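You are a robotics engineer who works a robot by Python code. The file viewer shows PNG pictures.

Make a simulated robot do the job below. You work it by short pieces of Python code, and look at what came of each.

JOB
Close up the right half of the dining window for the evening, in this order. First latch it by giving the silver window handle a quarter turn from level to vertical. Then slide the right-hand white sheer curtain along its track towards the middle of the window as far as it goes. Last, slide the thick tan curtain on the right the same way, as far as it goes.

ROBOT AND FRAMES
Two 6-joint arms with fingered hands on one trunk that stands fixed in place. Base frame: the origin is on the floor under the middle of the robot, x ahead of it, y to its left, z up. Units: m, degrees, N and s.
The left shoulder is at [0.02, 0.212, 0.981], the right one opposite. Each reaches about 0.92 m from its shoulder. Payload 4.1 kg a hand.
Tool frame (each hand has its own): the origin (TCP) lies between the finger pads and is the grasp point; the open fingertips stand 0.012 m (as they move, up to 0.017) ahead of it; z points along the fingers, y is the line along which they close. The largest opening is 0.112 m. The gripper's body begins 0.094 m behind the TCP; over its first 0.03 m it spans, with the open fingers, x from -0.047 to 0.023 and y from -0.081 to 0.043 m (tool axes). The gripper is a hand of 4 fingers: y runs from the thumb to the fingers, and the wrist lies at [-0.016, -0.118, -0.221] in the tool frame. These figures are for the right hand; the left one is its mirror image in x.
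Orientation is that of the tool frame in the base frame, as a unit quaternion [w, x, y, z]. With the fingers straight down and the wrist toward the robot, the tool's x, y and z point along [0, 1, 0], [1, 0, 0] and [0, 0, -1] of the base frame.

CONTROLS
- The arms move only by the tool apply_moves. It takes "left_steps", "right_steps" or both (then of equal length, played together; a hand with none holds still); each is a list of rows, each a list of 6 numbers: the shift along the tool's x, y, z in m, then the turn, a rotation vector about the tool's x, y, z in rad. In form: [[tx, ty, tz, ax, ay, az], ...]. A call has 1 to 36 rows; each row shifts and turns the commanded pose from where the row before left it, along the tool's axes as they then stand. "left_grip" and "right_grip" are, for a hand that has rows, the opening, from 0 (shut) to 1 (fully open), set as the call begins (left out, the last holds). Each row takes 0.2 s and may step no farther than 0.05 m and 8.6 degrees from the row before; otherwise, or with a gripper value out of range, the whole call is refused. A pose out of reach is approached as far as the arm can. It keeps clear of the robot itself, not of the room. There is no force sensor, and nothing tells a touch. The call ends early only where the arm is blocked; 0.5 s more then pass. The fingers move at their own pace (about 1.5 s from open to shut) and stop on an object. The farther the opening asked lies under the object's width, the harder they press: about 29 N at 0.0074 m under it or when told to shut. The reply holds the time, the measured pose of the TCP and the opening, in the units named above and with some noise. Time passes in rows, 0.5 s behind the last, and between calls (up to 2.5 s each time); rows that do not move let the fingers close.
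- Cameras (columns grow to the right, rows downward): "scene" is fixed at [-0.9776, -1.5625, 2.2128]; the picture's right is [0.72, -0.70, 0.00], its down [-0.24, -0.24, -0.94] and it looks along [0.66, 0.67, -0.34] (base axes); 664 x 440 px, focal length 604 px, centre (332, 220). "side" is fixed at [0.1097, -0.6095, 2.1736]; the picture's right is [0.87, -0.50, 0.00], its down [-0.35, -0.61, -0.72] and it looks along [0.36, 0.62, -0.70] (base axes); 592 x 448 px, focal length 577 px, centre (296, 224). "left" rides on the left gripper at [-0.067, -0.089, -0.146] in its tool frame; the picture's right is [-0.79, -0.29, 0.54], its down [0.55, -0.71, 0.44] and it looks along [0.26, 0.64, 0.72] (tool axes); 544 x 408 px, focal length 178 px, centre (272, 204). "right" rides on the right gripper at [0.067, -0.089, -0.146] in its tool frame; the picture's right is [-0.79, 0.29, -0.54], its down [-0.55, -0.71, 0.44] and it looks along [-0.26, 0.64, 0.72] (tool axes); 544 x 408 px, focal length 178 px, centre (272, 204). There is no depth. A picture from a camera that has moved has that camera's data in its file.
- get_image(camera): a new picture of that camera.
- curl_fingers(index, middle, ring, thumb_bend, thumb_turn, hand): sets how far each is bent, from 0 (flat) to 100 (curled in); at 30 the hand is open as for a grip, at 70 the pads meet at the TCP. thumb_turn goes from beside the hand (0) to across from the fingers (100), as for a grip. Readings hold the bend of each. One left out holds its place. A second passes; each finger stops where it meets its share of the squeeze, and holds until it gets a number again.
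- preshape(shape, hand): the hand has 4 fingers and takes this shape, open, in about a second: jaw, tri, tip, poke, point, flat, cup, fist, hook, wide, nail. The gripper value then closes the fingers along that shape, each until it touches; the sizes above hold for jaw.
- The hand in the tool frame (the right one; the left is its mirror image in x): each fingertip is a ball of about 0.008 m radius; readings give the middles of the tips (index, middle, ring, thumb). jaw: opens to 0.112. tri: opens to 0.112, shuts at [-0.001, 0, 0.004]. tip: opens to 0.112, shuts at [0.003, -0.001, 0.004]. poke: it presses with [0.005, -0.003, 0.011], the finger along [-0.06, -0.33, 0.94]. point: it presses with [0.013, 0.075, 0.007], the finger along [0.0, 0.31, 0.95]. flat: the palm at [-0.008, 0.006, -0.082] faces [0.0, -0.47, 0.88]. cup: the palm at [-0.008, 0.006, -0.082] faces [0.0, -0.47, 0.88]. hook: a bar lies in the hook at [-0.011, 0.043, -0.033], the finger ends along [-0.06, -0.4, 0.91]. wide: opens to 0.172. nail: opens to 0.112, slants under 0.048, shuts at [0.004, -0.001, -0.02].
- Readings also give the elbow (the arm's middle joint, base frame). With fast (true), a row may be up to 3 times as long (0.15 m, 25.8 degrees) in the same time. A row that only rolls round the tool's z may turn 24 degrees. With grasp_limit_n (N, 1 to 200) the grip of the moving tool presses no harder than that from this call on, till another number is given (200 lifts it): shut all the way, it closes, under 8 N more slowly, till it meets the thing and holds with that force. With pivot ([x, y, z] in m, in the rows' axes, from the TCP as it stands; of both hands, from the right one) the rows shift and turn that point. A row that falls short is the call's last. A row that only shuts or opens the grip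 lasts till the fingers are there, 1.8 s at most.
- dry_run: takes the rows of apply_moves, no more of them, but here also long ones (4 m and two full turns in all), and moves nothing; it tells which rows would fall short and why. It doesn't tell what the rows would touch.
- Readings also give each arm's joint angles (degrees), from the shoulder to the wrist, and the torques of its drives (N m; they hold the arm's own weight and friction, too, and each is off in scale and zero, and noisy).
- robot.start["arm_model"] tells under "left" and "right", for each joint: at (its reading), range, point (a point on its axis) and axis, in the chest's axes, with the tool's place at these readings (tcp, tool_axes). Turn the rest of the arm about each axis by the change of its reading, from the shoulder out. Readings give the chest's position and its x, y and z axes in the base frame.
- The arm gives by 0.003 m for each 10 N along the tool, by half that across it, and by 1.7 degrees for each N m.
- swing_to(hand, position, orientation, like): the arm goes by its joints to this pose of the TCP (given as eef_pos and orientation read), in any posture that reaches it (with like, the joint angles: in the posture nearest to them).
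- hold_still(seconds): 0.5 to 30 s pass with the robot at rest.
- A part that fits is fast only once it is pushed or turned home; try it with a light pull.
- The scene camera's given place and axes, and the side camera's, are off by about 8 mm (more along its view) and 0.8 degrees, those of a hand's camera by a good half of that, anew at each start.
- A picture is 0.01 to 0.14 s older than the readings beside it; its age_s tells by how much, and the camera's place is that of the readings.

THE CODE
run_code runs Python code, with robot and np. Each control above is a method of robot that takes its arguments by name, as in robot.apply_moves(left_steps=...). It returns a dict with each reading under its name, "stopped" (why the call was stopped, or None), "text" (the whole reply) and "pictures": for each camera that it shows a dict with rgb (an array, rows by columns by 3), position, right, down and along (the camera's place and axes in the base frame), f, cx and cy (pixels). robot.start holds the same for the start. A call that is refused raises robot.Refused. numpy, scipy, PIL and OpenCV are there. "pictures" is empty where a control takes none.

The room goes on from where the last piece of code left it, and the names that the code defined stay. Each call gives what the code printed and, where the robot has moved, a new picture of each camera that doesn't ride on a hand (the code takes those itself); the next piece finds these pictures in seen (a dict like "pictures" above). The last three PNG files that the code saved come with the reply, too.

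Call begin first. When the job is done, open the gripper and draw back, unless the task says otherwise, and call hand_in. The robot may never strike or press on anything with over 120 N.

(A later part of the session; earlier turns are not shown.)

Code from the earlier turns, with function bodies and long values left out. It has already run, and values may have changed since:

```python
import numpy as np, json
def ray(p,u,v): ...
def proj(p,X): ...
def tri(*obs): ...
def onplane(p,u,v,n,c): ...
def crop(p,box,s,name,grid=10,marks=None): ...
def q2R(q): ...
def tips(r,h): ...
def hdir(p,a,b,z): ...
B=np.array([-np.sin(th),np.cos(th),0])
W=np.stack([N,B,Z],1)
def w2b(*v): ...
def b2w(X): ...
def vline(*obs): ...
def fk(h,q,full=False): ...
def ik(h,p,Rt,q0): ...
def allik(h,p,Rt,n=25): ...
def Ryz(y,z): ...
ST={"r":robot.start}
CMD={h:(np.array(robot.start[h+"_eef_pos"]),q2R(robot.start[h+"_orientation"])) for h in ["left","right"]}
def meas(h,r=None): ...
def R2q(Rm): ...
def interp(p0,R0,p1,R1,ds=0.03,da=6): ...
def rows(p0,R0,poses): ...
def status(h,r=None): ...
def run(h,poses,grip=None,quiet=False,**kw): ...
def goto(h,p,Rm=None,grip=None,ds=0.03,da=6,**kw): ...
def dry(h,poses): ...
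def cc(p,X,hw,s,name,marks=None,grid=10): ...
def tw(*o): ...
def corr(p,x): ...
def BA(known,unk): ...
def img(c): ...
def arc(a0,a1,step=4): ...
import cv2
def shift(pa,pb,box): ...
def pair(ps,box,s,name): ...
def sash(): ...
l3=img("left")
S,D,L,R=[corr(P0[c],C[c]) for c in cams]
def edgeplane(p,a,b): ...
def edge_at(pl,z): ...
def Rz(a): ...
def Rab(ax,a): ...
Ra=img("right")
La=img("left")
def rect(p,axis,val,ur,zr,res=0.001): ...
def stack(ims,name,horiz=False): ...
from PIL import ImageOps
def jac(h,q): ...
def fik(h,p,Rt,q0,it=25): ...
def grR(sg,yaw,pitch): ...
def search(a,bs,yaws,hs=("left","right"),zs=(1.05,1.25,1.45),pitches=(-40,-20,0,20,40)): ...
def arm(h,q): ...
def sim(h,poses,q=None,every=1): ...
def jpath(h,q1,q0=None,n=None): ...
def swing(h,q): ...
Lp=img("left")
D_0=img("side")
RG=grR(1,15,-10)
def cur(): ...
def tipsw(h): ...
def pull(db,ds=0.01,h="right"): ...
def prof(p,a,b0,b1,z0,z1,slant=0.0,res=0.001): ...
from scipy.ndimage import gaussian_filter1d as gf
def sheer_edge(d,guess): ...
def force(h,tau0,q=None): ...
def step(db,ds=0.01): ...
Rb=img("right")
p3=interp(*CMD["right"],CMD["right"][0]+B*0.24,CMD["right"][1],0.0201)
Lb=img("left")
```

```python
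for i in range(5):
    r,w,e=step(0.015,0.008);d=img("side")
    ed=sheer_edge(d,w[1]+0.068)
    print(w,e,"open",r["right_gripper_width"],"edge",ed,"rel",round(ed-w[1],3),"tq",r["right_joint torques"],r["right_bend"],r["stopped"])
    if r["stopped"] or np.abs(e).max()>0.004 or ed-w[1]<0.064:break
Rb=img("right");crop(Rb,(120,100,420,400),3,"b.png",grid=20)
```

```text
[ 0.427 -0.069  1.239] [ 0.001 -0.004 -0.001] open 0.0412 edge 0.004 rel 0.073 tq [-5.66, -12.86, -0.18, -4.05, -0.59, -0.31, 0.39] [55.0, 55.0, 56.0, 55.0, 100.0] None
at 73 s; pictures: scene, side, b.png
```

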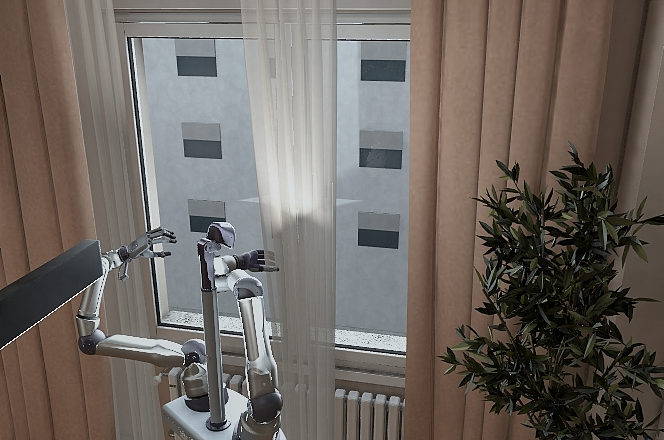

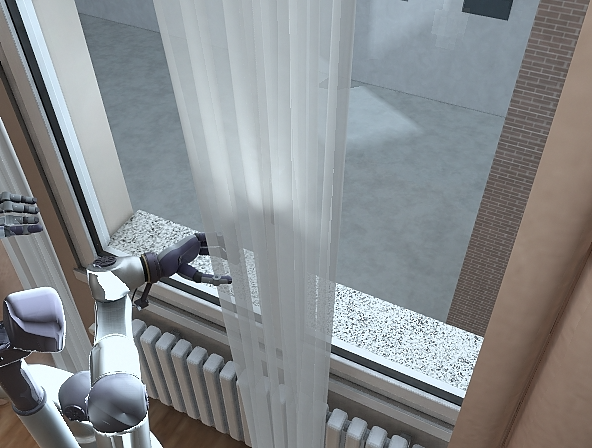

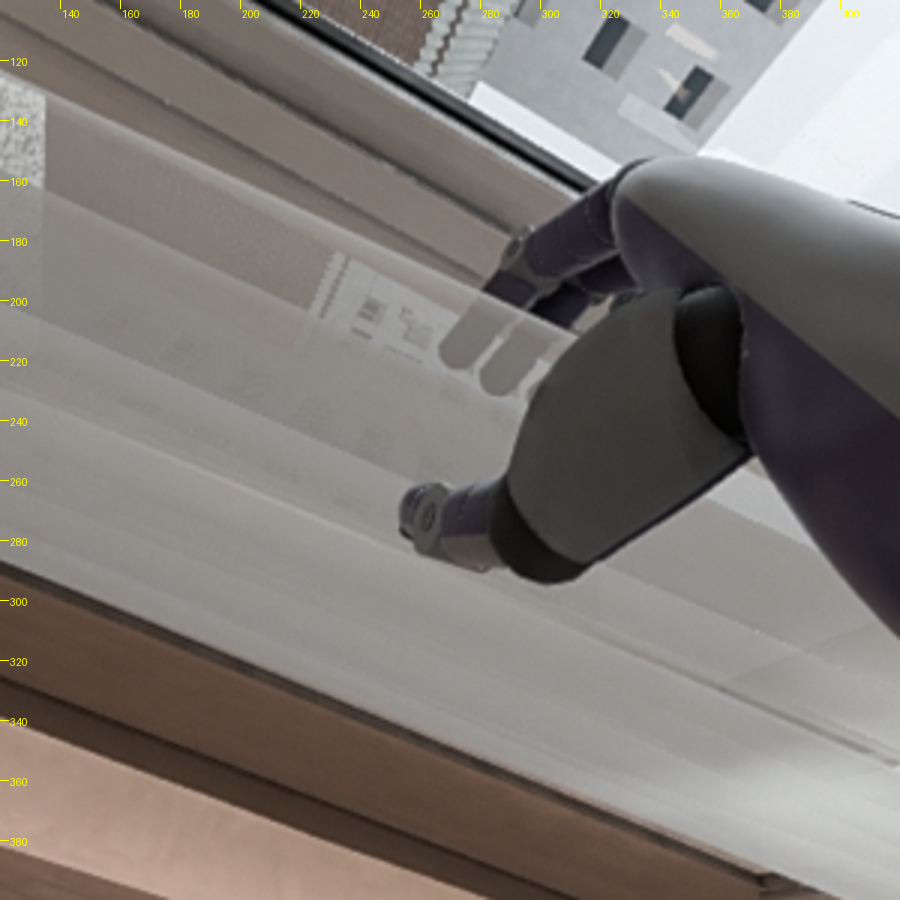

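```python
dprev=d
for i in range(2):
    r,w,e=step(0.007,0.004);d=img("side")
    ed=sheer_edge(d,0.0)
    print(w,e,"open",r["right_gripper_width"],"edge",ed,"rel",round(ed-w[1],3),"tq",r["right_joint torques"],r["right_bend"],r["stopped"])
    if r["stopped"] or np.abs(e).max()>0.009:break
stack([rect(p,"a",0.43,(0.1,-0.4),(1.55,1.65),0.0005) for p in (dprev,d)],"a.png")
```

```text
[ 0.427 -0.067  1.238] [ 0.001 -0.009 -0.002] open 0.0402 edge 0.005 rel 0.072 tq [-11.54, -10.54, -0.08, -3.98, -1.06, -1.89, 0.54] [56.0, 56.0, 56.0, 55.0, 100.0] None
at 73 s; pictures: scene, side, a.png
```

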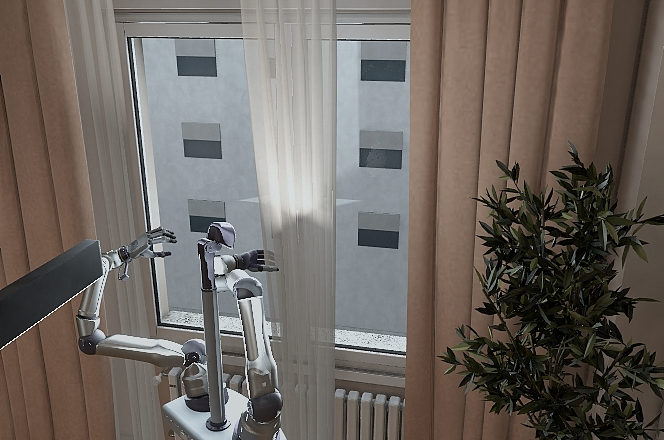

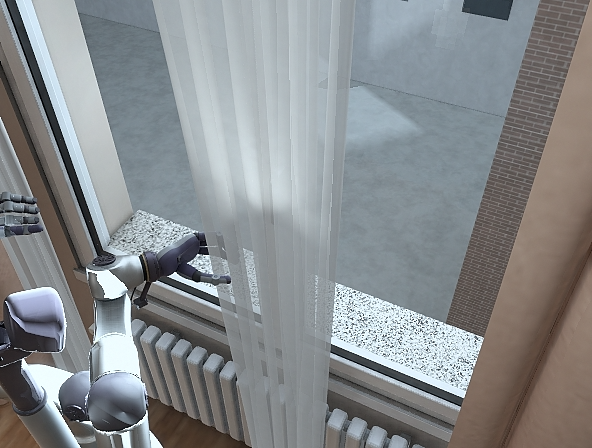

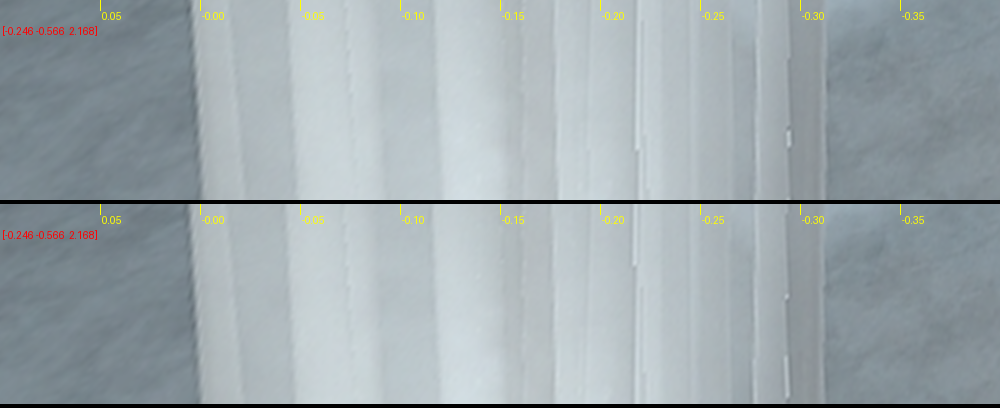

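```python
pull(-0.005)
run("right",[CMD["right"]],grip=0.85)
run("right",[CMD["right"]])
print(tipsw("right"),"edge",sheer_edge(img("side"),0.0))
p1=interp(*CMD["right"],w2b(0.426,0.005,1.24),RG,0.02)
p2=interp(*p1[-1],w2b(0.375,0.015,1.24),grR(1,35,-10),0.02,4)
p3=interp(*p2[-1],w2b(0.31,-0.02,1.24),grR(1,45,-10),0.02,4)
p4=interp(*p3[-1],w2b(0.30,-0.30,1.24),grR(1,35,-10),0.04,4)
al=p1+p2+p3+p4
sim("right",al,every=2);dry("right",al)
ft=np.array(ST["r"]["right_fingertips"])
for p,Rm in al[::2]:print([b2w(p+Rm@t)[:2] for t in ft[[0,2,3]]])
```

```text
right t 74.0 w [ 0.427 -0.068  1.238] err(w) [ 0.001 -0.005 -0.002] rot err [-0.1 -0.1 -0.4] open 0.0402 q [-75.7, 40.7, 0.0, 92.2, -90.9, 80.6, 28.6] tq [-6.79, -10.74, -0.12, -3.98, -0.44, -1.02, 0.39] stopped None
right t 75.5 w [ 0.426 -0.064  1.237] err(w) [-0.    -0.001 -0.003] rot err [-0.2 -0.2 -0. ] open 0.0977 q [-76.0, 40.8, 0.0, 92.5, -90.9, 80.4, 28.9] tq [-1.87, -14.83, -0.27, -5.42, -1.24, 0.56, 0.11] stopped None
right t 75.8 w [ 0.426 -0.064  1.237] err(w) [-0.    -0.001 -0.003] rot err [-0.2 -0.2 -0. ] open 0.0978 q [-76.0, 40.8, 0.0, 92.5, -90.9, 80.4, 28.9] tq [-1.95, -14.56, -0.24, -5.53, -1.23, 0.58, 0.12] stopped None
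[array([ 0.48 , -0.052,  1.226]), array([ 0.481, -0.056,  1.247]), array([ 0.481, -0.055,  1.27 ]), array([ 0.372, -0.082,  1.236])] edge 0.005
0 [ 0.426 -0.046  1.24 ] [-78.  43.   0.  89. -89.  81.  27.] 0.0 sv 0.1 elb [ 0.045 -0.078  1.308] wr [0.256 0.131 1.295]
2 [ 0.426 -0.012  1.24 ] [-80.  47.   0.  82. -87.  84.  25.] 0.0 sv 0.092 elb [ 0.051 -0.051  1.294] wr [0.256 0.165 1.295]
4 [0.416 0.007 1.24 ] [-82.  45.   0.  85. -88.  81.  26.] 0.0 sv 0.095 elb [ 0.037 -0.051  1.301] wr [0.234 0.172 1.295]
6 [0.395 0.011 1.24 ] [-84.  38.   0.  97. -91.  75.  30.] 0.0 sv 0.104 elb [ 0.005 -0.08   1.323] wr [0.192 0.149 1.295]
8 [0.375 0.015 1.24 ] [-85.  31.   0. 107. -94.  69.  33.] 0.0 sv 0.105 elb [-0.024 -0.11   1.339] wr [0.155 0.123 1.295]
10 [ 0.343 -0.003  1.24 ] [-85.  23.   0. 117. -97.  65.  36.] 0.0 sv 0.105 elb [-0.059 -0.15   1.351] wr [0.114 0.086 1.295]
12 [ 0.31 -0.02  1.24] [ -86.   15.    0.  126. -100.   61.   37.] 0.0 sv 0.101 elb [-0.092 -0.191  1.355] wr [0.074 0.049 1.295]
14 [ 0.307 -0.09   1.24 ] [ -79.    8.    0.  132. -104.   59.   37.] 0.0 sv 0.096 elb [-0.113 -0.235  1.352] wr [ 0.075 -0.011  1.295]
16 [ 0.305 -0.16   1.24 ] [ -70.    1.    0.  137. -109.   55.   36.] 0.0 sv 0.088 elb [-0.139 -0.271  1.344] wr [ 0.076 -0.071  1.295]
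18 [ 0.302 -0.23   1.24 ] [ -59.   -5.    0.  139. -115.   48.   35.] 0.0 sv 0.074 elb [-0.168 -0.293  1.333] wr [ 0.078 -0.131  1.295]
20 [ 0.3  -0.3   1.24] [ -44.   -9.    0.  139. -125.   39.   36.] 0.0 sv 0.058 elb [-0.195 -0.298  1.326] wr [ 0.08  -0.192  1.295]
every row is in reach
right fingertips at the last pose, as now bent (base frame): [[0.438, -0.035, 1.225], [0.442, -0.036, 1.247], [0.441, -0.035, 1.269], [0.397, -0.139, 1.236]]
[array([ 0.48 , -0.034]), array([ 0.482, -0.037]), array([ 0.373, -0.064])]
[array([0.48, 0.  ]), array([ 0.482, -0.003]), array([ 0.373, -0.03 ])]
[array([0.469, 0.023]), array([0.471, 0.02 ]), array([ 0.364, -0.015])]
[array([0.446, 0.034]), array([0.448, 0.031]), array([ 0.347, -0.018])]
[array([0.422, 0.045]), array([0.424, 0.043]), array([ 0.331, -0.021])]
[array([0.387, 0.031]), array([0.389, 0.029]), array([ 0.302, -0.042])]
[array([0.351, 0.018]), array([0.354, 0.016]), array([ 0.273, -0.062])]
[array([ 0.35 , -0.054]), array([ 0.353, -0.056]), array([ 0.269, -0.131])]
[array([ 0.349, -0.126]), array([ 0.352, -0.128]), array([ 0.264, -0.199])]
[array([ 0.348, -0.198]), array([ 0.35, -0.2 ]), array([ 0.26 , -0.267])]
[array([ 0.347, -0.27 ]), array([ 0.349, -0.273]), array([ 0.256, -0.336])]
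at 76 s; pictures: scene, side
```

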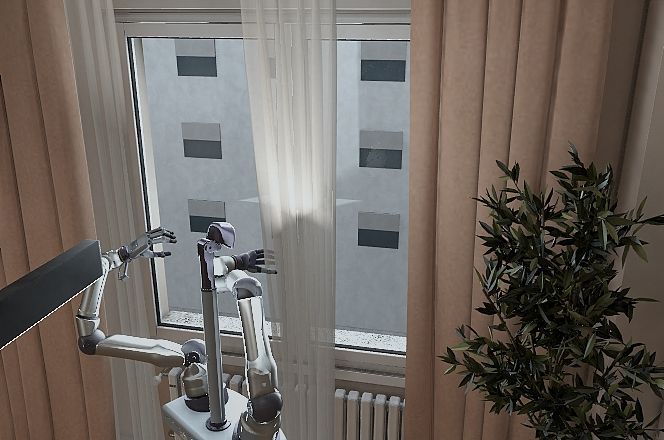

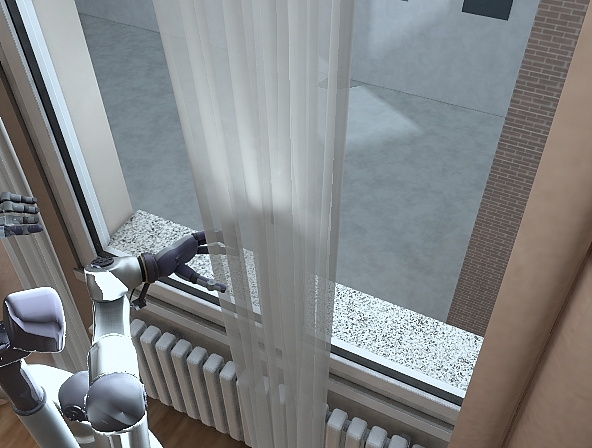

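```python
run("right",p1+p2)
print("edge",sheer_edge(img("side"),0.0))
p3=interp(*CMD["right"],w2b(0.335,0.0,1.24),grR(1,35,-10),0.015,4)
run("right",p3,grip=0.45)
run("right",[CMD["right"]]*2)
print(tipsw("right"))
p4=interp(*CMD["right"],w2b(0.33,-0.36,1.24),grR(1,25,-10),0.035,4)
sim("right",p4,every=3)
run("right",p4)
Dc=img("side");print("edge",sheer_edge(Dc,0.0))
Rc=img("right");Lc=img("left");Sc=img("scene")
crop(Rc,(0,0,544,408),2,"a.png",grid=20)
```

```text
right t 78.1 w [0.374 0.013 1.235] err(w) [-0.001 -0.002 -0.005] rot err [-0.2 -0.5  0. ] open 0.0978 q [-84.5, 31.1, 0.0, 107.9, -95.2, 68.8, 34.2] tq [-1.26, -12.46, -0.18, -5.46, -0.99, 0.6, 0.1] stopped None
edge 0.005
right t 79.2 w [0.344 0.003 1.235] err(w) [ 0.009  0.003 -0.005] rot err [-0.2 -0.1 -0. ] open 0.058 q [-86.9, 27.0, 0.0, 113.3, -93.6, 70.3, 35.2] tq [-0.48, -9.88, -0.17, -5.85, -0.92, 0.81, 0.07] stopped None
right t 79.7 w [0.344 0.003 1.235] err(w) [ 0.009  0.003 -0.005] rot err [-0.3 -0.  -0. ] open 0.0482 q [-86.9, 27.0, 0.0, 113.2, -93.6, 70.3, 35.2] tq [-0.52, -10.29, -0.15, -5.64, -1.01, 0.71, 0.12] stopped None
[array([0.372, 0.02 , 1.226]), array([0.373, 0.017, 1.246]), array([0.375, 0.019, 1.266]), array([ 0.32 , -0.018,  1.234])]
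0 [ 0.335 -0.033  1.24 ] [-85.  22.   0. 118. -95.  70.  36.] 0.0 sv 0.112 elb [-0.06  -0.154  1.351] wr [0.116 0.079 1.295]
3 [ 0.333 -0.131  1.24 ] [ -75.   13.    0.  128. -101.   66.   36.] 0.0 sv 0.107 elb [-0.084 -0.217  1.353] wr [ 0.12  -0.009  1.295]
6 [ 0.332 -0.229  1.24 ] [ -61.    4.    0.  133. -110.   59.   35.] 0.0 sv 0.095 elb [-0.115 -0.265  1.347] wr [ 0.125 -0.097  1.295]
9 [ 0.331 -0.327  1.24 ] [ -44.   -1.    0.  134. -121.   48.   36.] 0.0 sv 0.077 elb [-0.144 -0.29   1.338] wr [ 0.13  -0.185  1.295]
10 [ 0.33 -0.36  1.24] [ -38.   -2.    0.  133. -125.   44.   37.] 0.0 sv 0.07 elb [-0.151 -0.293  1.336] wr [ 0.132 -0.215  1.295]
right t 82.4 w [ 0.338 -0.358  1.235] err(w) [ 0.008  0.002 -0.005] rot err [-0.  -0.3 -0.1] open 0.0502 q [-37.6, -0.9, 0.0, 132.6, -126.7, 44.4, 38.5] tq [-2.42, -4.1, -0.15, -6.12, -0.41, 0.82, 0.07] stopped None
edge 0.005
at 82 s; pictures: scene, side, a.png
```

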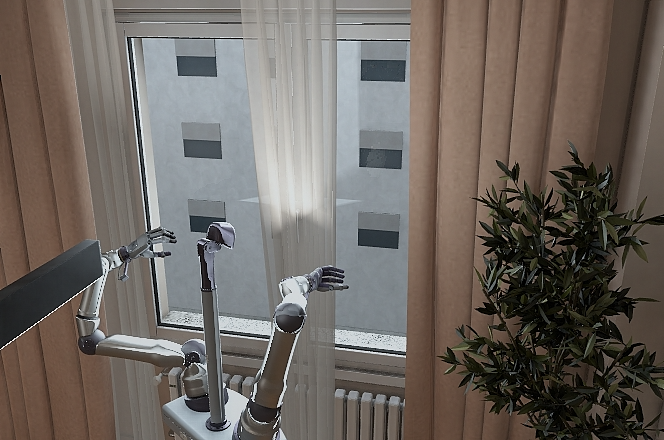

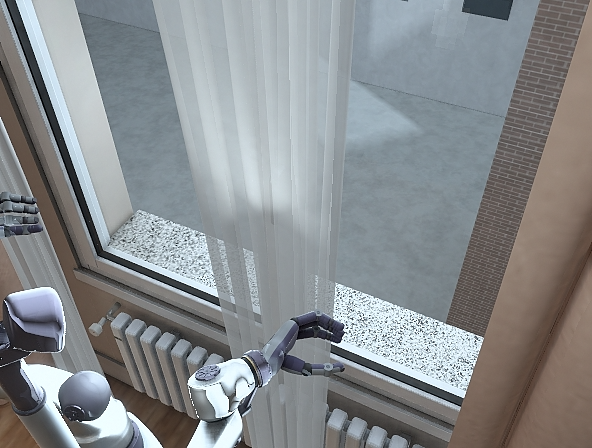

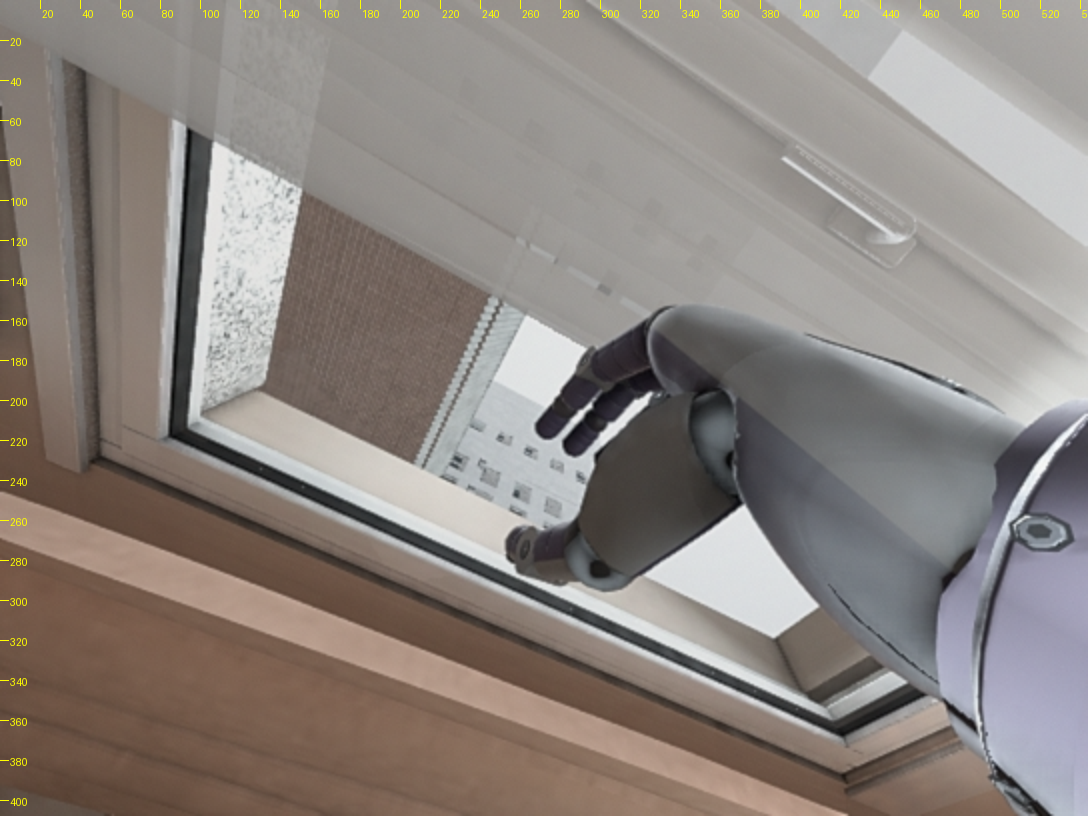

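```python
r=robot.hold_still(seconds=0.5);ST["r"]=r
CMD["right"]=meas("right")
def enh(im):return ImageOps.autocontrast(im,cutoff=1)
stack([enh(rect(p,"a",0.35,(-0.5,-1.1),(1.2,1.30),0.0005)) for p in (Sc,Dc,Ra,R,Rc)],"a.png")
stack([rect(p,"b",-0.6,(0.5,0.2),(1.2,1.30),0.0005) for p in (La,l3,Lp,Rb,Rc)],"b.png")
```

```text
at 83 s; pictures: scene, side, a.png, b.png
```

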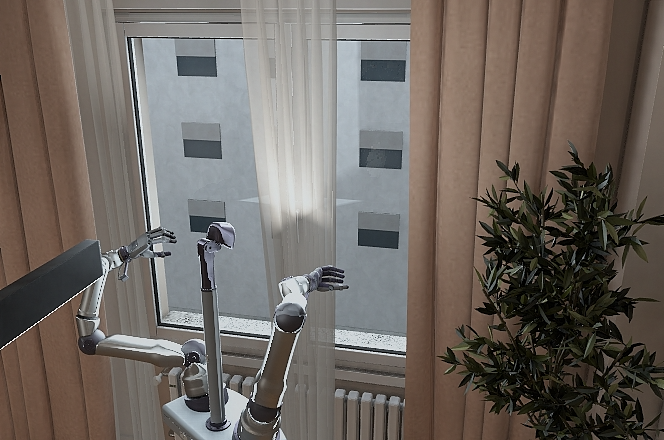

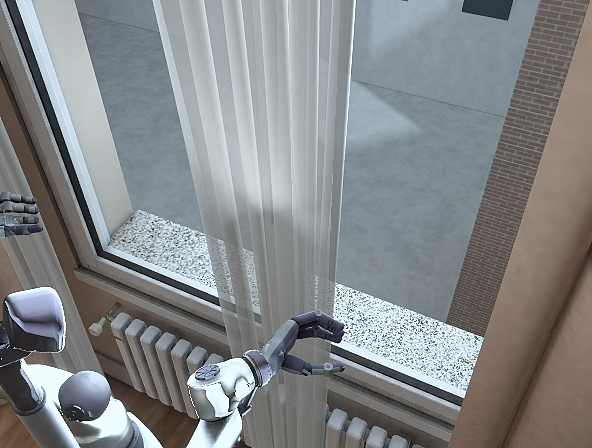

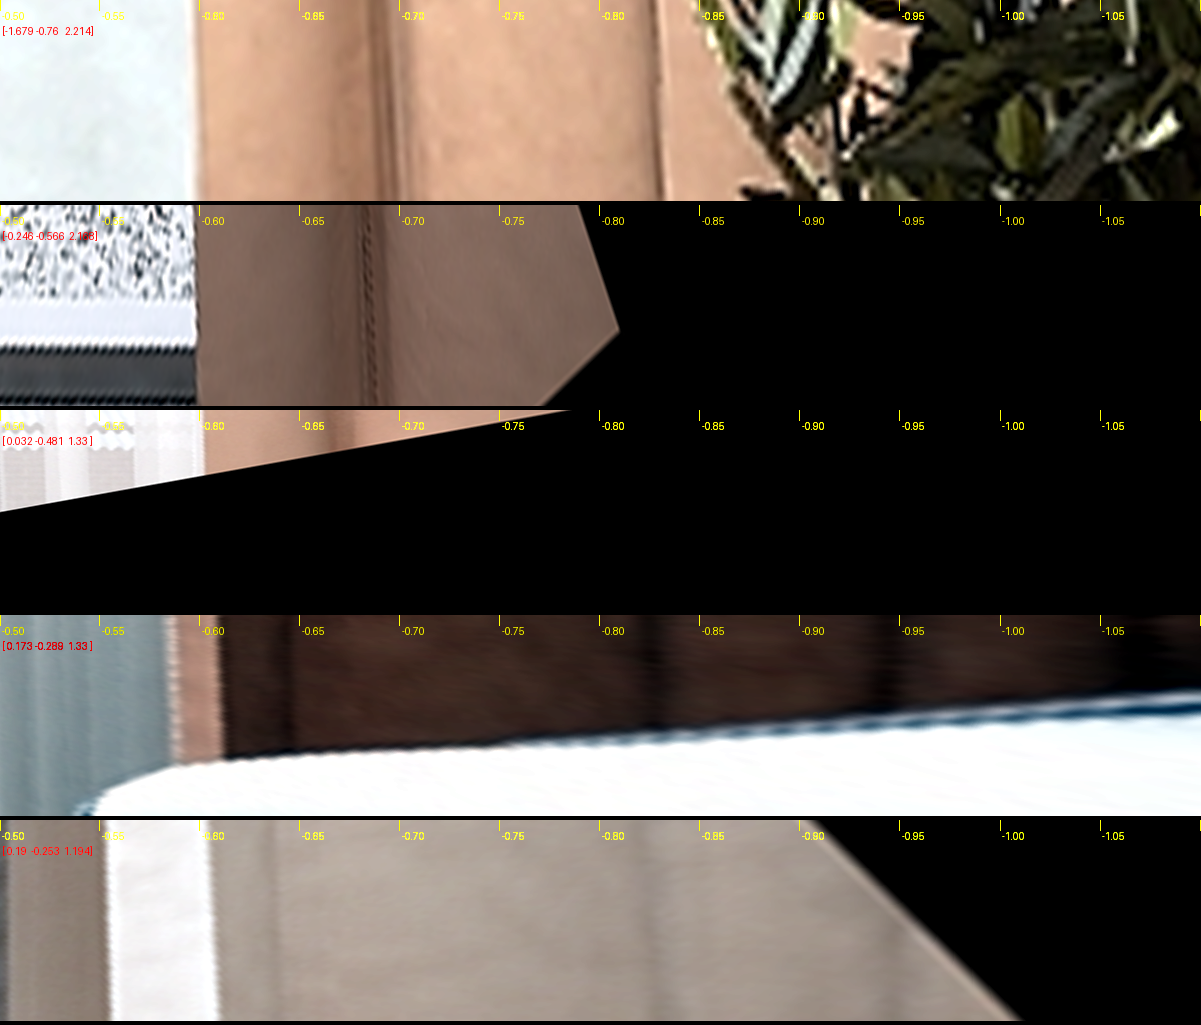

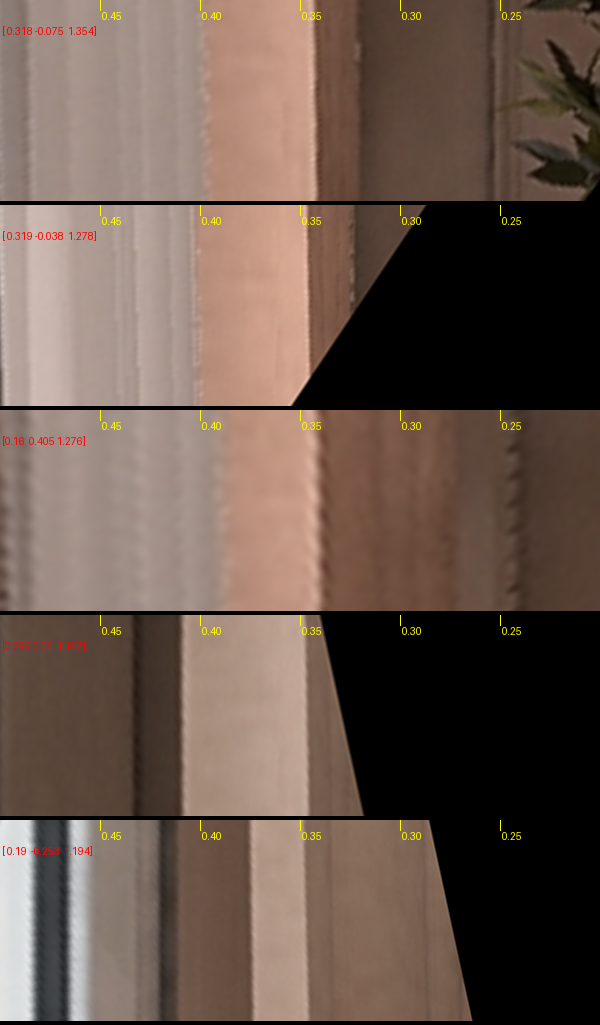

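```python
RT=grR(1,25,-5)
zt=1.20
p1=interp(*CMD["right"],w2b(0.345,-0.53,zt),RT,0.03)
p2=interp(*p1[-1],w2b(0.357,-0.625,zt),RT,0.012)
p3=interp(*p2[-1],w2b(0.357,-0.12,zt),RT,0.05)
q=sim("right",p1+p2,every=3);sim("right",p3,q,every=2);dry("right",p1+p2+p3)
```

```text
0 [ 0.339 -0.386  1.229] [ -30.   -1.    0.  132. -136.   40.   43.] 0.0 sv 0.066 elb [-0.143 -0.296  1.336] wr [ 0.141 -0.24   1.28 ]
3 [ 0.343 -0.473  1.212] [ -10.    0.    0.  126. -164.   30.   63.] 0.0135 sv 0.052 elb [-0.137 -0.309  1.333] wr [ 0.144 -0.327  1.255]
4 [ 0.344 -0.501  1.206] [  -5.    2.    0.  123. -164.   28.   71.] 0.0748 sv 0.05 elb [-0.131 -0.316  1.331] wr [ 0.147 -0.36   1.253]
5 [ 0.345 -0.53   1.2  ] [  -0.    3.    0.  120. -164.   27.   79.] 0.1323 sv 0.05 elb [-0.123 -0.324  1.328] wr [ 0.149 -0.392  1.248]
6 [ 0.346 -0.542  1.2  ] [   1.    4.    0.  118. -164.   27.   83.] 0.1515 sv 0.049 elb [-0.12  -0.328  1.327] wr [ 0.151 -0.404  1.25 ]
7 [ 0.348 -0.554  1.2  ] [   3.    5.    0.  116. -164.   26.   86.] 0.1709 sv 0.048 elb [-0.117 -0.332  1.326] wr [ 0.152 -0.417  1.251]
8 [ 0.349 -0.566  1.2  ] [   4.    5.    0.  114. -164.   25.   89.] 0.1906 sv 0.047 elb [-0.113 -0.336  1.324] wr [ 0.154 -0.429  1.252]
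9 [ 0.351 -0.578  1.2  ] [   5.    6.    0.  112. -164.   24.   93.] 0.2108 sv 0.047 elb [-0.11  -0.34   1.322] wr [ 0.155 -0.442  1.253]
10 [ 0.352 -0.589  1.2  ] [   7.    7.    0.  110. -164.   24.   96.] 0.2315 sv 0.046 elb [-0.106 -0.345  1.32 ] wr [ 0.157 -0.454  1.254]
11 [ 0.354 -0.601  1.2  ] [   8.    8.    0.  108. -164.   23.  100.] 0.253 sv 0.045 elb [-0.103 -0.349  1.318] wr [ 0.158 -0.467  1.256]
12 [ 0.355 -0.613  1.2  ] [   9.    9.    0.  106. -164.   23.  104.] 0.2751 sv 0.045 elb [-0.099 -0.354  1.316] wr [ 0.159 -0.479  1.256]
13 [ 0.357 -0.625  1.2  ] [  10.   10.    0.  103. -164.   22.  109.] 0.2981 sv 0.045 elb [-0.095 -0.359  1.313] wr [ 0.159 -0.492  1.257]
0 [ 0.357 -0.579  1.2  ] [   5.    7.    0.  111. -164.   24.   92.] 0.2065 sv 0.047 elb [-0.105 -0.343  1.321] wr [ 0.161 -0.443  1.254]
1 [ 0.357 -0.533  1.2  ] [  -1.    5.    0.  118. -164.   27.   78.] 0.1249 sv 0.051 elb [-0.113 -0.33   1.327] wr [ 0.161 -0.395  1.248]
2 [ 0.357 -0.487  1.2  ] [  -8.    4.    0.  124. -164.   32.   67.] 0.0506 sv 0.058 elb [-0.117 -0.319  1.331] wr [ 0.16  -0.344  1.241]
4 [ 0.357 -0.396  1.2  ] [ -25.    4.    0.  134. -150.   46.   53.] 0.0001 sv 0.076 elb [-0.113 -0.303  1.337] wr [ 0.157 -0.247  1.236]
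6 [ 0.357 -0.304  1.2  ] [ -44.    7.    0.  138. -132.   59.   48.] 0.0 sv 0.093 elb [-0.088 -0.28   1.343] wr [ 0.157 -0.155  1.236]
8 [ 0.357 -0.212  1.2  ] [ -61.   15.    0.  135. -117.   69.   46.] 0.0 sv 0.109 elb [-0.057 -0.235  1.349] wr [ 0.157 -0.063  1.236]
10 [ 0.357 -0.12   1.2  ] [ -74.   23.    0.  128. -105.   75.   45.] 0.0 sv 0.12 elb [-0.031 -0.173  1.348] wr [0.157 0.029 1.236]
right hand would fall short: row 5, 6, 8, 10, 12, 14 (row 5: joint 4 at its end (1 is at the shoulder); short by 0.029 m and 1.0 degrees; another posture of the arm reaches the last pose)
right fingertips at the last pose, as now bent (base frame): [[0.384, 0.123, 1.193], [0.386, 0.123, 1.213], [0.384, 0.125, 1.233], [0.349, 0.066, 1.202]]
at 83 s; pictures: scene, side
```

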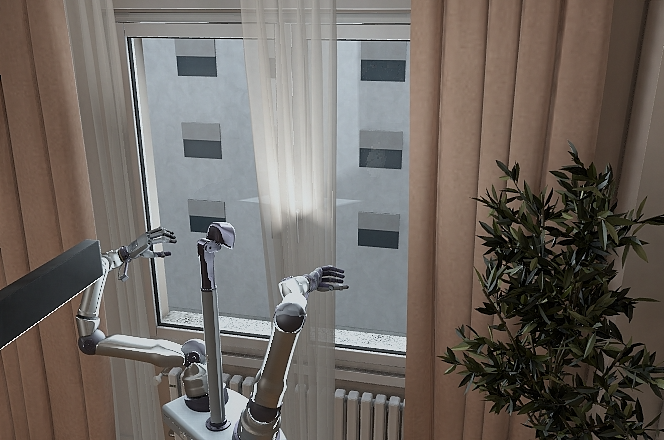

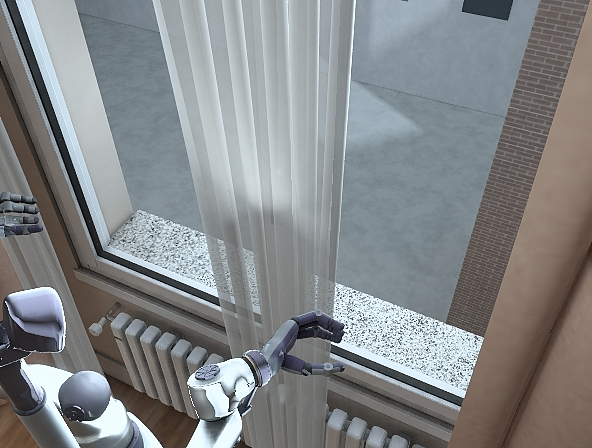

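```python
for o in search(0.357,np.arange(-0.63,-0.12,0.05),(15,25,35),hs=("right",),zs=(1.05,1.15,1.25,1.35,1.45),pitches=(-40,-30,-20,-10,0,20))[:30]:print(*o)
```

```text
0.07 21 right 1 15 0 1.15 0.24 [ -10.   17.    0.  109.   23.  -39. -129.] [ -77.   36.    0.  103.   82.  -85. -151.]
0.076 19 right 1 15 -10 1.05 0.24 [  -6.   23.    0.  114.   20.  -42. -118.] [ -74.   42.    0.  109.   85.  -80. -133.]
0.069 19 right 1 25 0 1.15 0.22 [  -5.   14.    0.  114.   -1.  -36. -109.] [ -77.   30.    0.  112.   76.  -77. -147.]
0.058 41 right 1 25 -40 1.25 0.24 [-11.  20.   0.  58. -12.  46. -73.] [-73.  17.   0. 100. -65.  62.  18.]
0.056 40 right 1 35 -40 1.25 0.23 [ -7.  23.   0.  47.   3.  57. -90.] [-71.  13.   0. 104. -63.  52.  11.]
0.055 43 right 1 15 -40 1.25 0.25 [-14.  19.   0.  67. -31.  41. -50.] [-74.  22.   0.  94. -65.  72.  24.]
0.084 16 right 1 35 20 1.25 0.2 [  2.  13.   0. 113. -31. -50. -97.] [ -77.   22.    0.  118.   57.  -77. -154.]
0.101 15 right 1 15 0 1.05 0.24 [  -6.   26.    0.  119.   11.  -57. -117.] [ -76.   47.    0.  110.   80.  -88. -132.]
0.114 15 right 1 15 20 1.15 0.24 [  -6.   24.    0.  118.    3.  -68. -125.] [ -77.   44.    0.  111.   69.  -97. -148.]
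0.047 19 right 1 25 -20 1.05 0.22 [  -2.   18.    0.  111.    2.  -22. -100.] [ -72.   32.    0.  115.   84.  -65. -133.]
0.054 14 right 1 35 -20 1.05 0.21 [  5.  18.   0. 116. -35. -26. -71.] [ -72.   27.    0.  122.   75.  -57. -130.]
0.07 14 right 1 35 0 1.15 0.2 [  3.  13.   0. 117. -29. -38. -88.] [ -76.   25.    0.  120.   69.  -70. -142.]
0.043 24 right 1 15 -20 1.05 0.24 [  -6.   20.    0.  105.   34.  -25. -126.] [ -72.   37.    0.  107.   91.  -73. -136.]
0.043 44 right 1 25 -20 1.35 0.22 [-16.  15.   0.  64. -27.  32. -71.] [-77.  20.   0.  91. -78.  71.   8.]
0.043 44 right 1 35 -20 1.35 0.21 [-11.  17.   0.  51.  -1.  43. -97.] [-76.  14.   0.  97. -78.  60.   5.]
0.042 34 right 1 15 -20 1.35 0.24 [-18.  15.   0.  71. -55.  31. -41.] [-78.  27.   0.  83. -78.  81.  10.]
0.041 22 right 1 35 -10 1.15 0.2 [  1.  12.   0. 112. -34. -24. -75.] [ -74.   21.    0.  114.   79.  -61. -149.]
0.055 12 right 1 15 0 1.45 0.24 [ -8.  17.   0.  46. 152. -28.  95.] [-78.  33.   0.  43.  90. -82. 146.]
0.078 12 right 1 25 -10 1.05 0.22 [  -1.   20.    0.  118.   -3.  -39. -102.] [ -75.   37.    0.  118.   78.  -74. -129.]
0.088 12 right 1 25 20 1.25 0.22 [  -5.   13.    0.  112.   -9.  -48. -115.] [ -78.   28.    0.  110.   64.  -84. -160.]
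0.039 33 right 1 15 -30 1.35 0.25 [-20.  23.   0.  47. -35.  50. -57.] [-77.  28.   0.  73. -69.  82.   7.]
0.039 19 right 1 15 -10 1.15 0.24 [ -10.   15.    0.   99.   44.  -23. -143.] [ -75.   33.    0.   99.   89.  -80. -153.]
0.037 36 right 1 15 -30 1.25 0.25 [-13.  13.   0.  85. -55.  25. -32.] [-76.  23.   0. 100. -74.  74.  27.]
0.036 33 right 1 25 -30 1.25 0.23 [-11.  14.   0.  77. -22.  27. -69.] [-74.  17.   0. 106. -76.  64.  24.]
0.036 21 right 1 25 -10 1.15 0.22 [  -6.   13.    0.  105.   10.  -19. -113.] [ -75.   27.    0.  107.   85.  -71. -151.]
0.036 30 right 1 35 -30 1.25 0.22 [ -7.  16.   0.  65.   5.  38. -98.] [-72.  12.   0. 112. -77.  53.  20.]
0.033 36 right 1 25 -30 1.35 0.23 [-16.  24.   0.  38. -17.  55. -76.] [-77.  22.   0.  81. -67.  72.   3.]
0.031 30 right 1 15 -10 1.45 0.24 [-23.  22.   0.  47. -50.  40. -58.] [-79.  34.   0.  59. -84.  85. -11.]
0.031 32 right 1 15 0 1.45 0.24 [-18.  14.   0.  70. -81.  22. -31.] [-78.  30.   0.  74. -93.  83.  -6.]
0.03 33 right 1 15 -10 1.35 0.24 [-12.  11.   0.  87. -94.  19.  -8.] [-77.  26.   0.  91. -87.  82.  13.]
at 83 s; pictures: none, as the robot has not moved
```

```python
RT=grR(1,22,-30);zt=1.28
p0=interp(*CMD["right"],w2b(0.33,-0.40,zt),RT,0.03,4)
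p1=interp(*p0[-1],w2b(0.35,-0.54,zt),RT,0.02)
p2=interp(*p1[-1],w2b(0.357,-0.625,zt),RT,0.012)
p3=interp(*p2[-1],w2b(0.357,-0.12,zt),RT,0.045)
q=sim("right",p0+p1+p2,every=3);sim("right",p3,q,every=2)
r=robot.dry_run(right_steps=rows(*CMD["right"],p0+p1+p2+p3));print(r["text"])
if "every row" in r["text"]:
    run("right",p0);run("right",p1,grip=1.0)
    Rd=img("right");Dd=img("side");Ld=img("left");rd=ST["r"]
    ed=[w2b(0.346,-0.597,z) for z in (1.2,1.25,1.3,1.35)]+[w2b(0.425,-0.688,z) for z in (1.2,1.3)]
    crop(Rd,(0,0,544,408),2,"a.png",grid=20,marks=tips(rd,"right")+ed)
    print(tipsw("right"))
```

```text
0 [ 0.337 -0.365  1.242] [ -38.   -1.    0.  130. -120.   42.   34.] 0.0 sv 0.069 elb [-0.145 -0.293  1.337] wr [ 0.141 -0.221  1.308]
3 [ 0.333 -0.386  1.265] [-41.  -2.   0. 119. -92.  39.  13.] 0.0 sv 0.066 elb [-0.147 -0.292  1.337] wr [ 0.147 -0.251  1.367]
6 [ 0.333 -0.417  1.28 ] [-39.   0.   0. 107. -73.  39.  -5.] 0.0 sv 0.065 elb [-0.136 -0.291  1.339] wr [ 0.154 -0.292  1.405]
9 [ 0.34 -0.47  1.28] [-32.   2.   0. 102. -67.  33. -14.] 0.0 sv 0.055 elb [-0.124 -0.296  1.338] wr [ 0.162 -0.344  1.405]
12 [ 0.347 -0.522  1.28 ] [-25.   5.   0.  95. -58.  30. -27.] 0.0 sv 0.047 elb [-0.104 -0.304  1.336] wr [ 0.169 -0.397  1.405]
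15 [ 0.352 -0.561  1.28 ] [-21.   8.   0.  88. -48.  29. -39.] 0.0 sv 0.045 elb [-0.086 -0.312  1.333] wr [ 0.173 -0.435  1.405]
18 [ 0.354 -0.593  1.28 ] [-17.  11.   0.  81. -39.  30. -49.] 0.0 sv 0.046 elb [-0.068 -0.321  1.329] wr [ 0.176 -0.467  1.405]
21 [ 0.357 -0.625  1.28 ] [-14.  14.   0.  72. -30.  32. -60.] 0.0 sv 0.049 elb [-0.048 -0.332  1.322] wr [ 0.179 -0.499  1.405]
0 [ 0.357 -0.583  1.28 ] [-19.  10.   0.  83. -42.  29. -46.] 0.0001 sv 0.045 elb [-0.071 -0.318  1.33 ] wr [ 0.179 -0.457  1.405]
2 [ 0.357 -0.499  1.28 ] [-28.   5.   0.  97. -63.  31. -20.] 0.0001 sv 0.05 elb [-0.101 -0.301  1.337] wr [ 0.179 -0.373  1.405]
4 [ 0.357 -0.415  1.28 ] [-39.   4.   0. 104. -73.  39.  -4.] 0.0001 sv 0.064 elb [-0.112 -0.289  1.341] wr [ 0.179 -0.289  1.405]
6 [ 0.357 -0.33   1.28 ] [-51.   5.   0. 107. -77.  49.   6.] 0.0 sv 0.079 elb [-0.104 -0.274  1.345] wr [ 0.179 -0.205  1.405]
8 [ 0.357 -0.246  1.28 ] [-62.  10.   0. 106. -76.  58.  14.] 0.0 sv 0.092 elb [-0.085 -0.247  1.35 ] wr [ 0.179 -0.12   1.405]
10 [ 0.357 -0.162  1.28 ] [-72.  17.   0. 101. -74.  66.  18.] 0.0 sv 0.098 elb [-0.061 -0.205  1.352] wr [ 0.179 -0.036  1.405]
11 [ 0.357 -0.12   1.28 ] [-76.  21.   0.  97. -72.  70.  19.] 0.0 sv 0.099 elb [-0.048 -0.179  1.351] wr [0.179 0.006 1.405]
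every row is in reach
right fingertips at the last pose, as now bent (base frame): [[0.381, 0.125, 1.272], [0.39, 0.12, 1.29], [0.396, 0.118, 1.309], [0.347, 0.069, 1.281]]
right t 84.5 w [ 0.33  -0.399  1.282] err(w) [-0.     0.001  0.002] rot err [-0.1 -0.  -0. ] open 0.0502 q [-42.3, -0.3, 0.0, 108.4, -73.5, 41.9, -2.6] tq [-2.08, -4.31, -0.19, -5.81, -1.17, -0.63, 0.13] stopped None
right t 86.5 w [ 0.35  -0.539  1.281] err(w) [-0.     0.001  0.001] rot err [-0.1 -0.  -0. ] open 0.1075 q [-23.2, 6.3, 0.0, 91.7, -53.5, 29.3, -32.2] tq [-3.13, -8.04, -0.23, -5.69, -1.01, -1.22, 0.14] stopped None
[array([ 0.408, -0.513,  1.268]), array([ 0.413, -0.524,  1.288]), array([ 0.416, -0.532,  1.31 ]), array([ 0.291, -0.565,  1.28 ])]
at 86 s; pictures: scene, side, a.png
```

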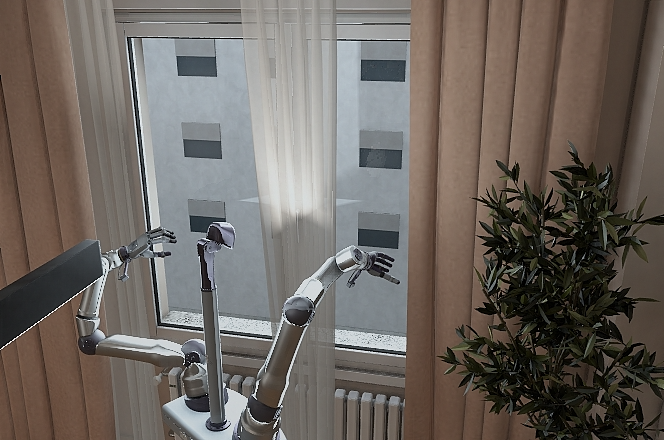

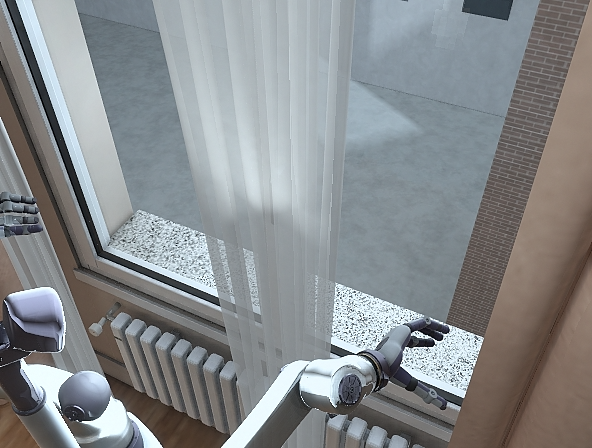

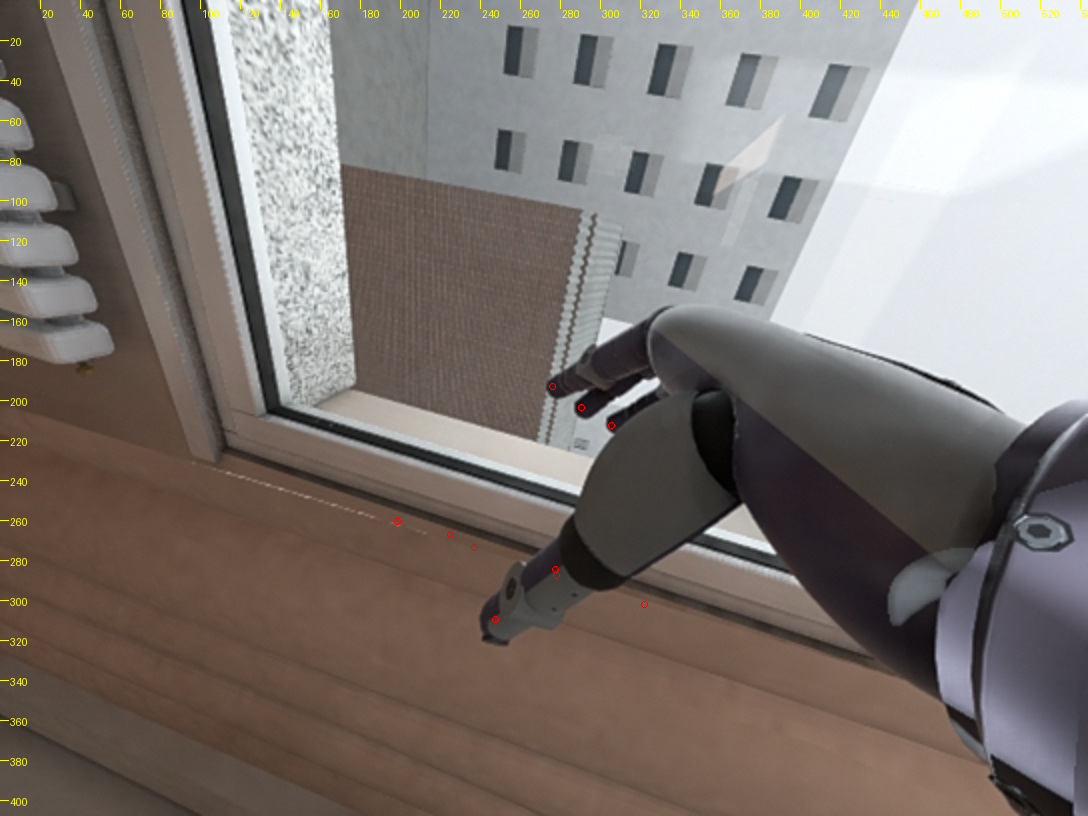

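```python
def tan_edge(s,guess,z0=1.75,z1=1.95):
    bs,im=prof(s,0.346,guess-0.05,guess+0.05,z0,z1,0.025)
    c=(im[...,0]-im[...,2]).mean(0);g=-gf(c,2,order=1);return round(bs[g.argmax()],3)
t0=tan_edge(img("scene"),-0.585);t0d=tan_edge(img("side"),-0.585,1.5,1.65);print(t0,t0d)
for k in range(0,8,2):
    r=run("right",p2[k:k+2]);e=meas("right")[0]-CMD["right"][0]
    te=tan_edge(img("side"),-0.585,1.5,1.65);print("   tan",te,r["right_bend"])
    if abs(te-t0d)>0.003 or np.abs(e).max()>0.004:break
Rd=img("right");Dd=img("side");Ld=img("left");rd=ST["r"]
crop(Rd,(120,100,420,400),3,"a.png",grid=20,marks=tips(rd,"right")+ed)
crop(Dd,(360,280,560,448),4,"b.png",grid=20,marks=tips(rd,"right"))
print(tipsw("right"))
```

```text
-0.581 -0.589
right t 87.4 w [ 0.352 -0.561  1.283] err(w) [0.    0.001 0.003] rot err [-0.2 -0.  -0. ] open 0.1075 q [-21.0, 8.1, 0.0, 87.4, -47.7, 29.2, -39.1] tq [-3.51, -8.06, -0.14, -6.01, -0.9, -1.26, 0.07] stopped None
   tan -0.589 [30.0, 30.0, 30.0, 33.0, 97.0]
right t 88.1 w [ 0.354 -0.583  1.283] err(w) [ 0.001 -0.001  0.003] rot err [-0.2 -0.  -0. ] open 0.1075 q [-18.9, 10.0, 0.0, 82.7, -41.7, 29.7, -46.2] tq [-4.31, -9.17, -0.23, -5.44, -0.99, -1.23, 0.15] stopped None
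   tan -0.589 [30.0, 30.0, 30.0, 33.0, 97.0]
right t 88.9 w [ 0.357 -0.601  1.283] err(w) [0.002 0.003 0.003] rot err [-0.2 -0.1  0.5] open 0.1075 q [-16.8, 11.9, 0.0, 77.9, -35.3, 30.4, -53.7] tq [-2.18, -10.15, -0.2, -5.98, -1.16, -1.61, 0.16] stopped None
   tan -0.589 [30.0, 30.0, 29.0, 33.0, 97.0]
right t 89.8 w [ 0.357 -0.61   1.282] err(w) [0.    0.015 0.002] rot err [-1.7 -0.2  3.7] open 0.1075 q [-14.7, 12.8, 0.0, 73.9, -24.6, 31.1, -67.0] tq [6.48, -8.57, -0.14, -11.43, -3.38, -4.76, 0.72] stopped None
   tan -0.589 [30.0, 30.0, 27.0, 33.0, 97.0]
[array([ 0.413, -0.581,  1.268]), array([ 0.418, -0.591,  1.288]), array([ 0.426, -0.593,  1.313]), array([ 0.3  , -0.641,  1.282])]
at 90 s; pictures: scene, side, a.png, b.png
```

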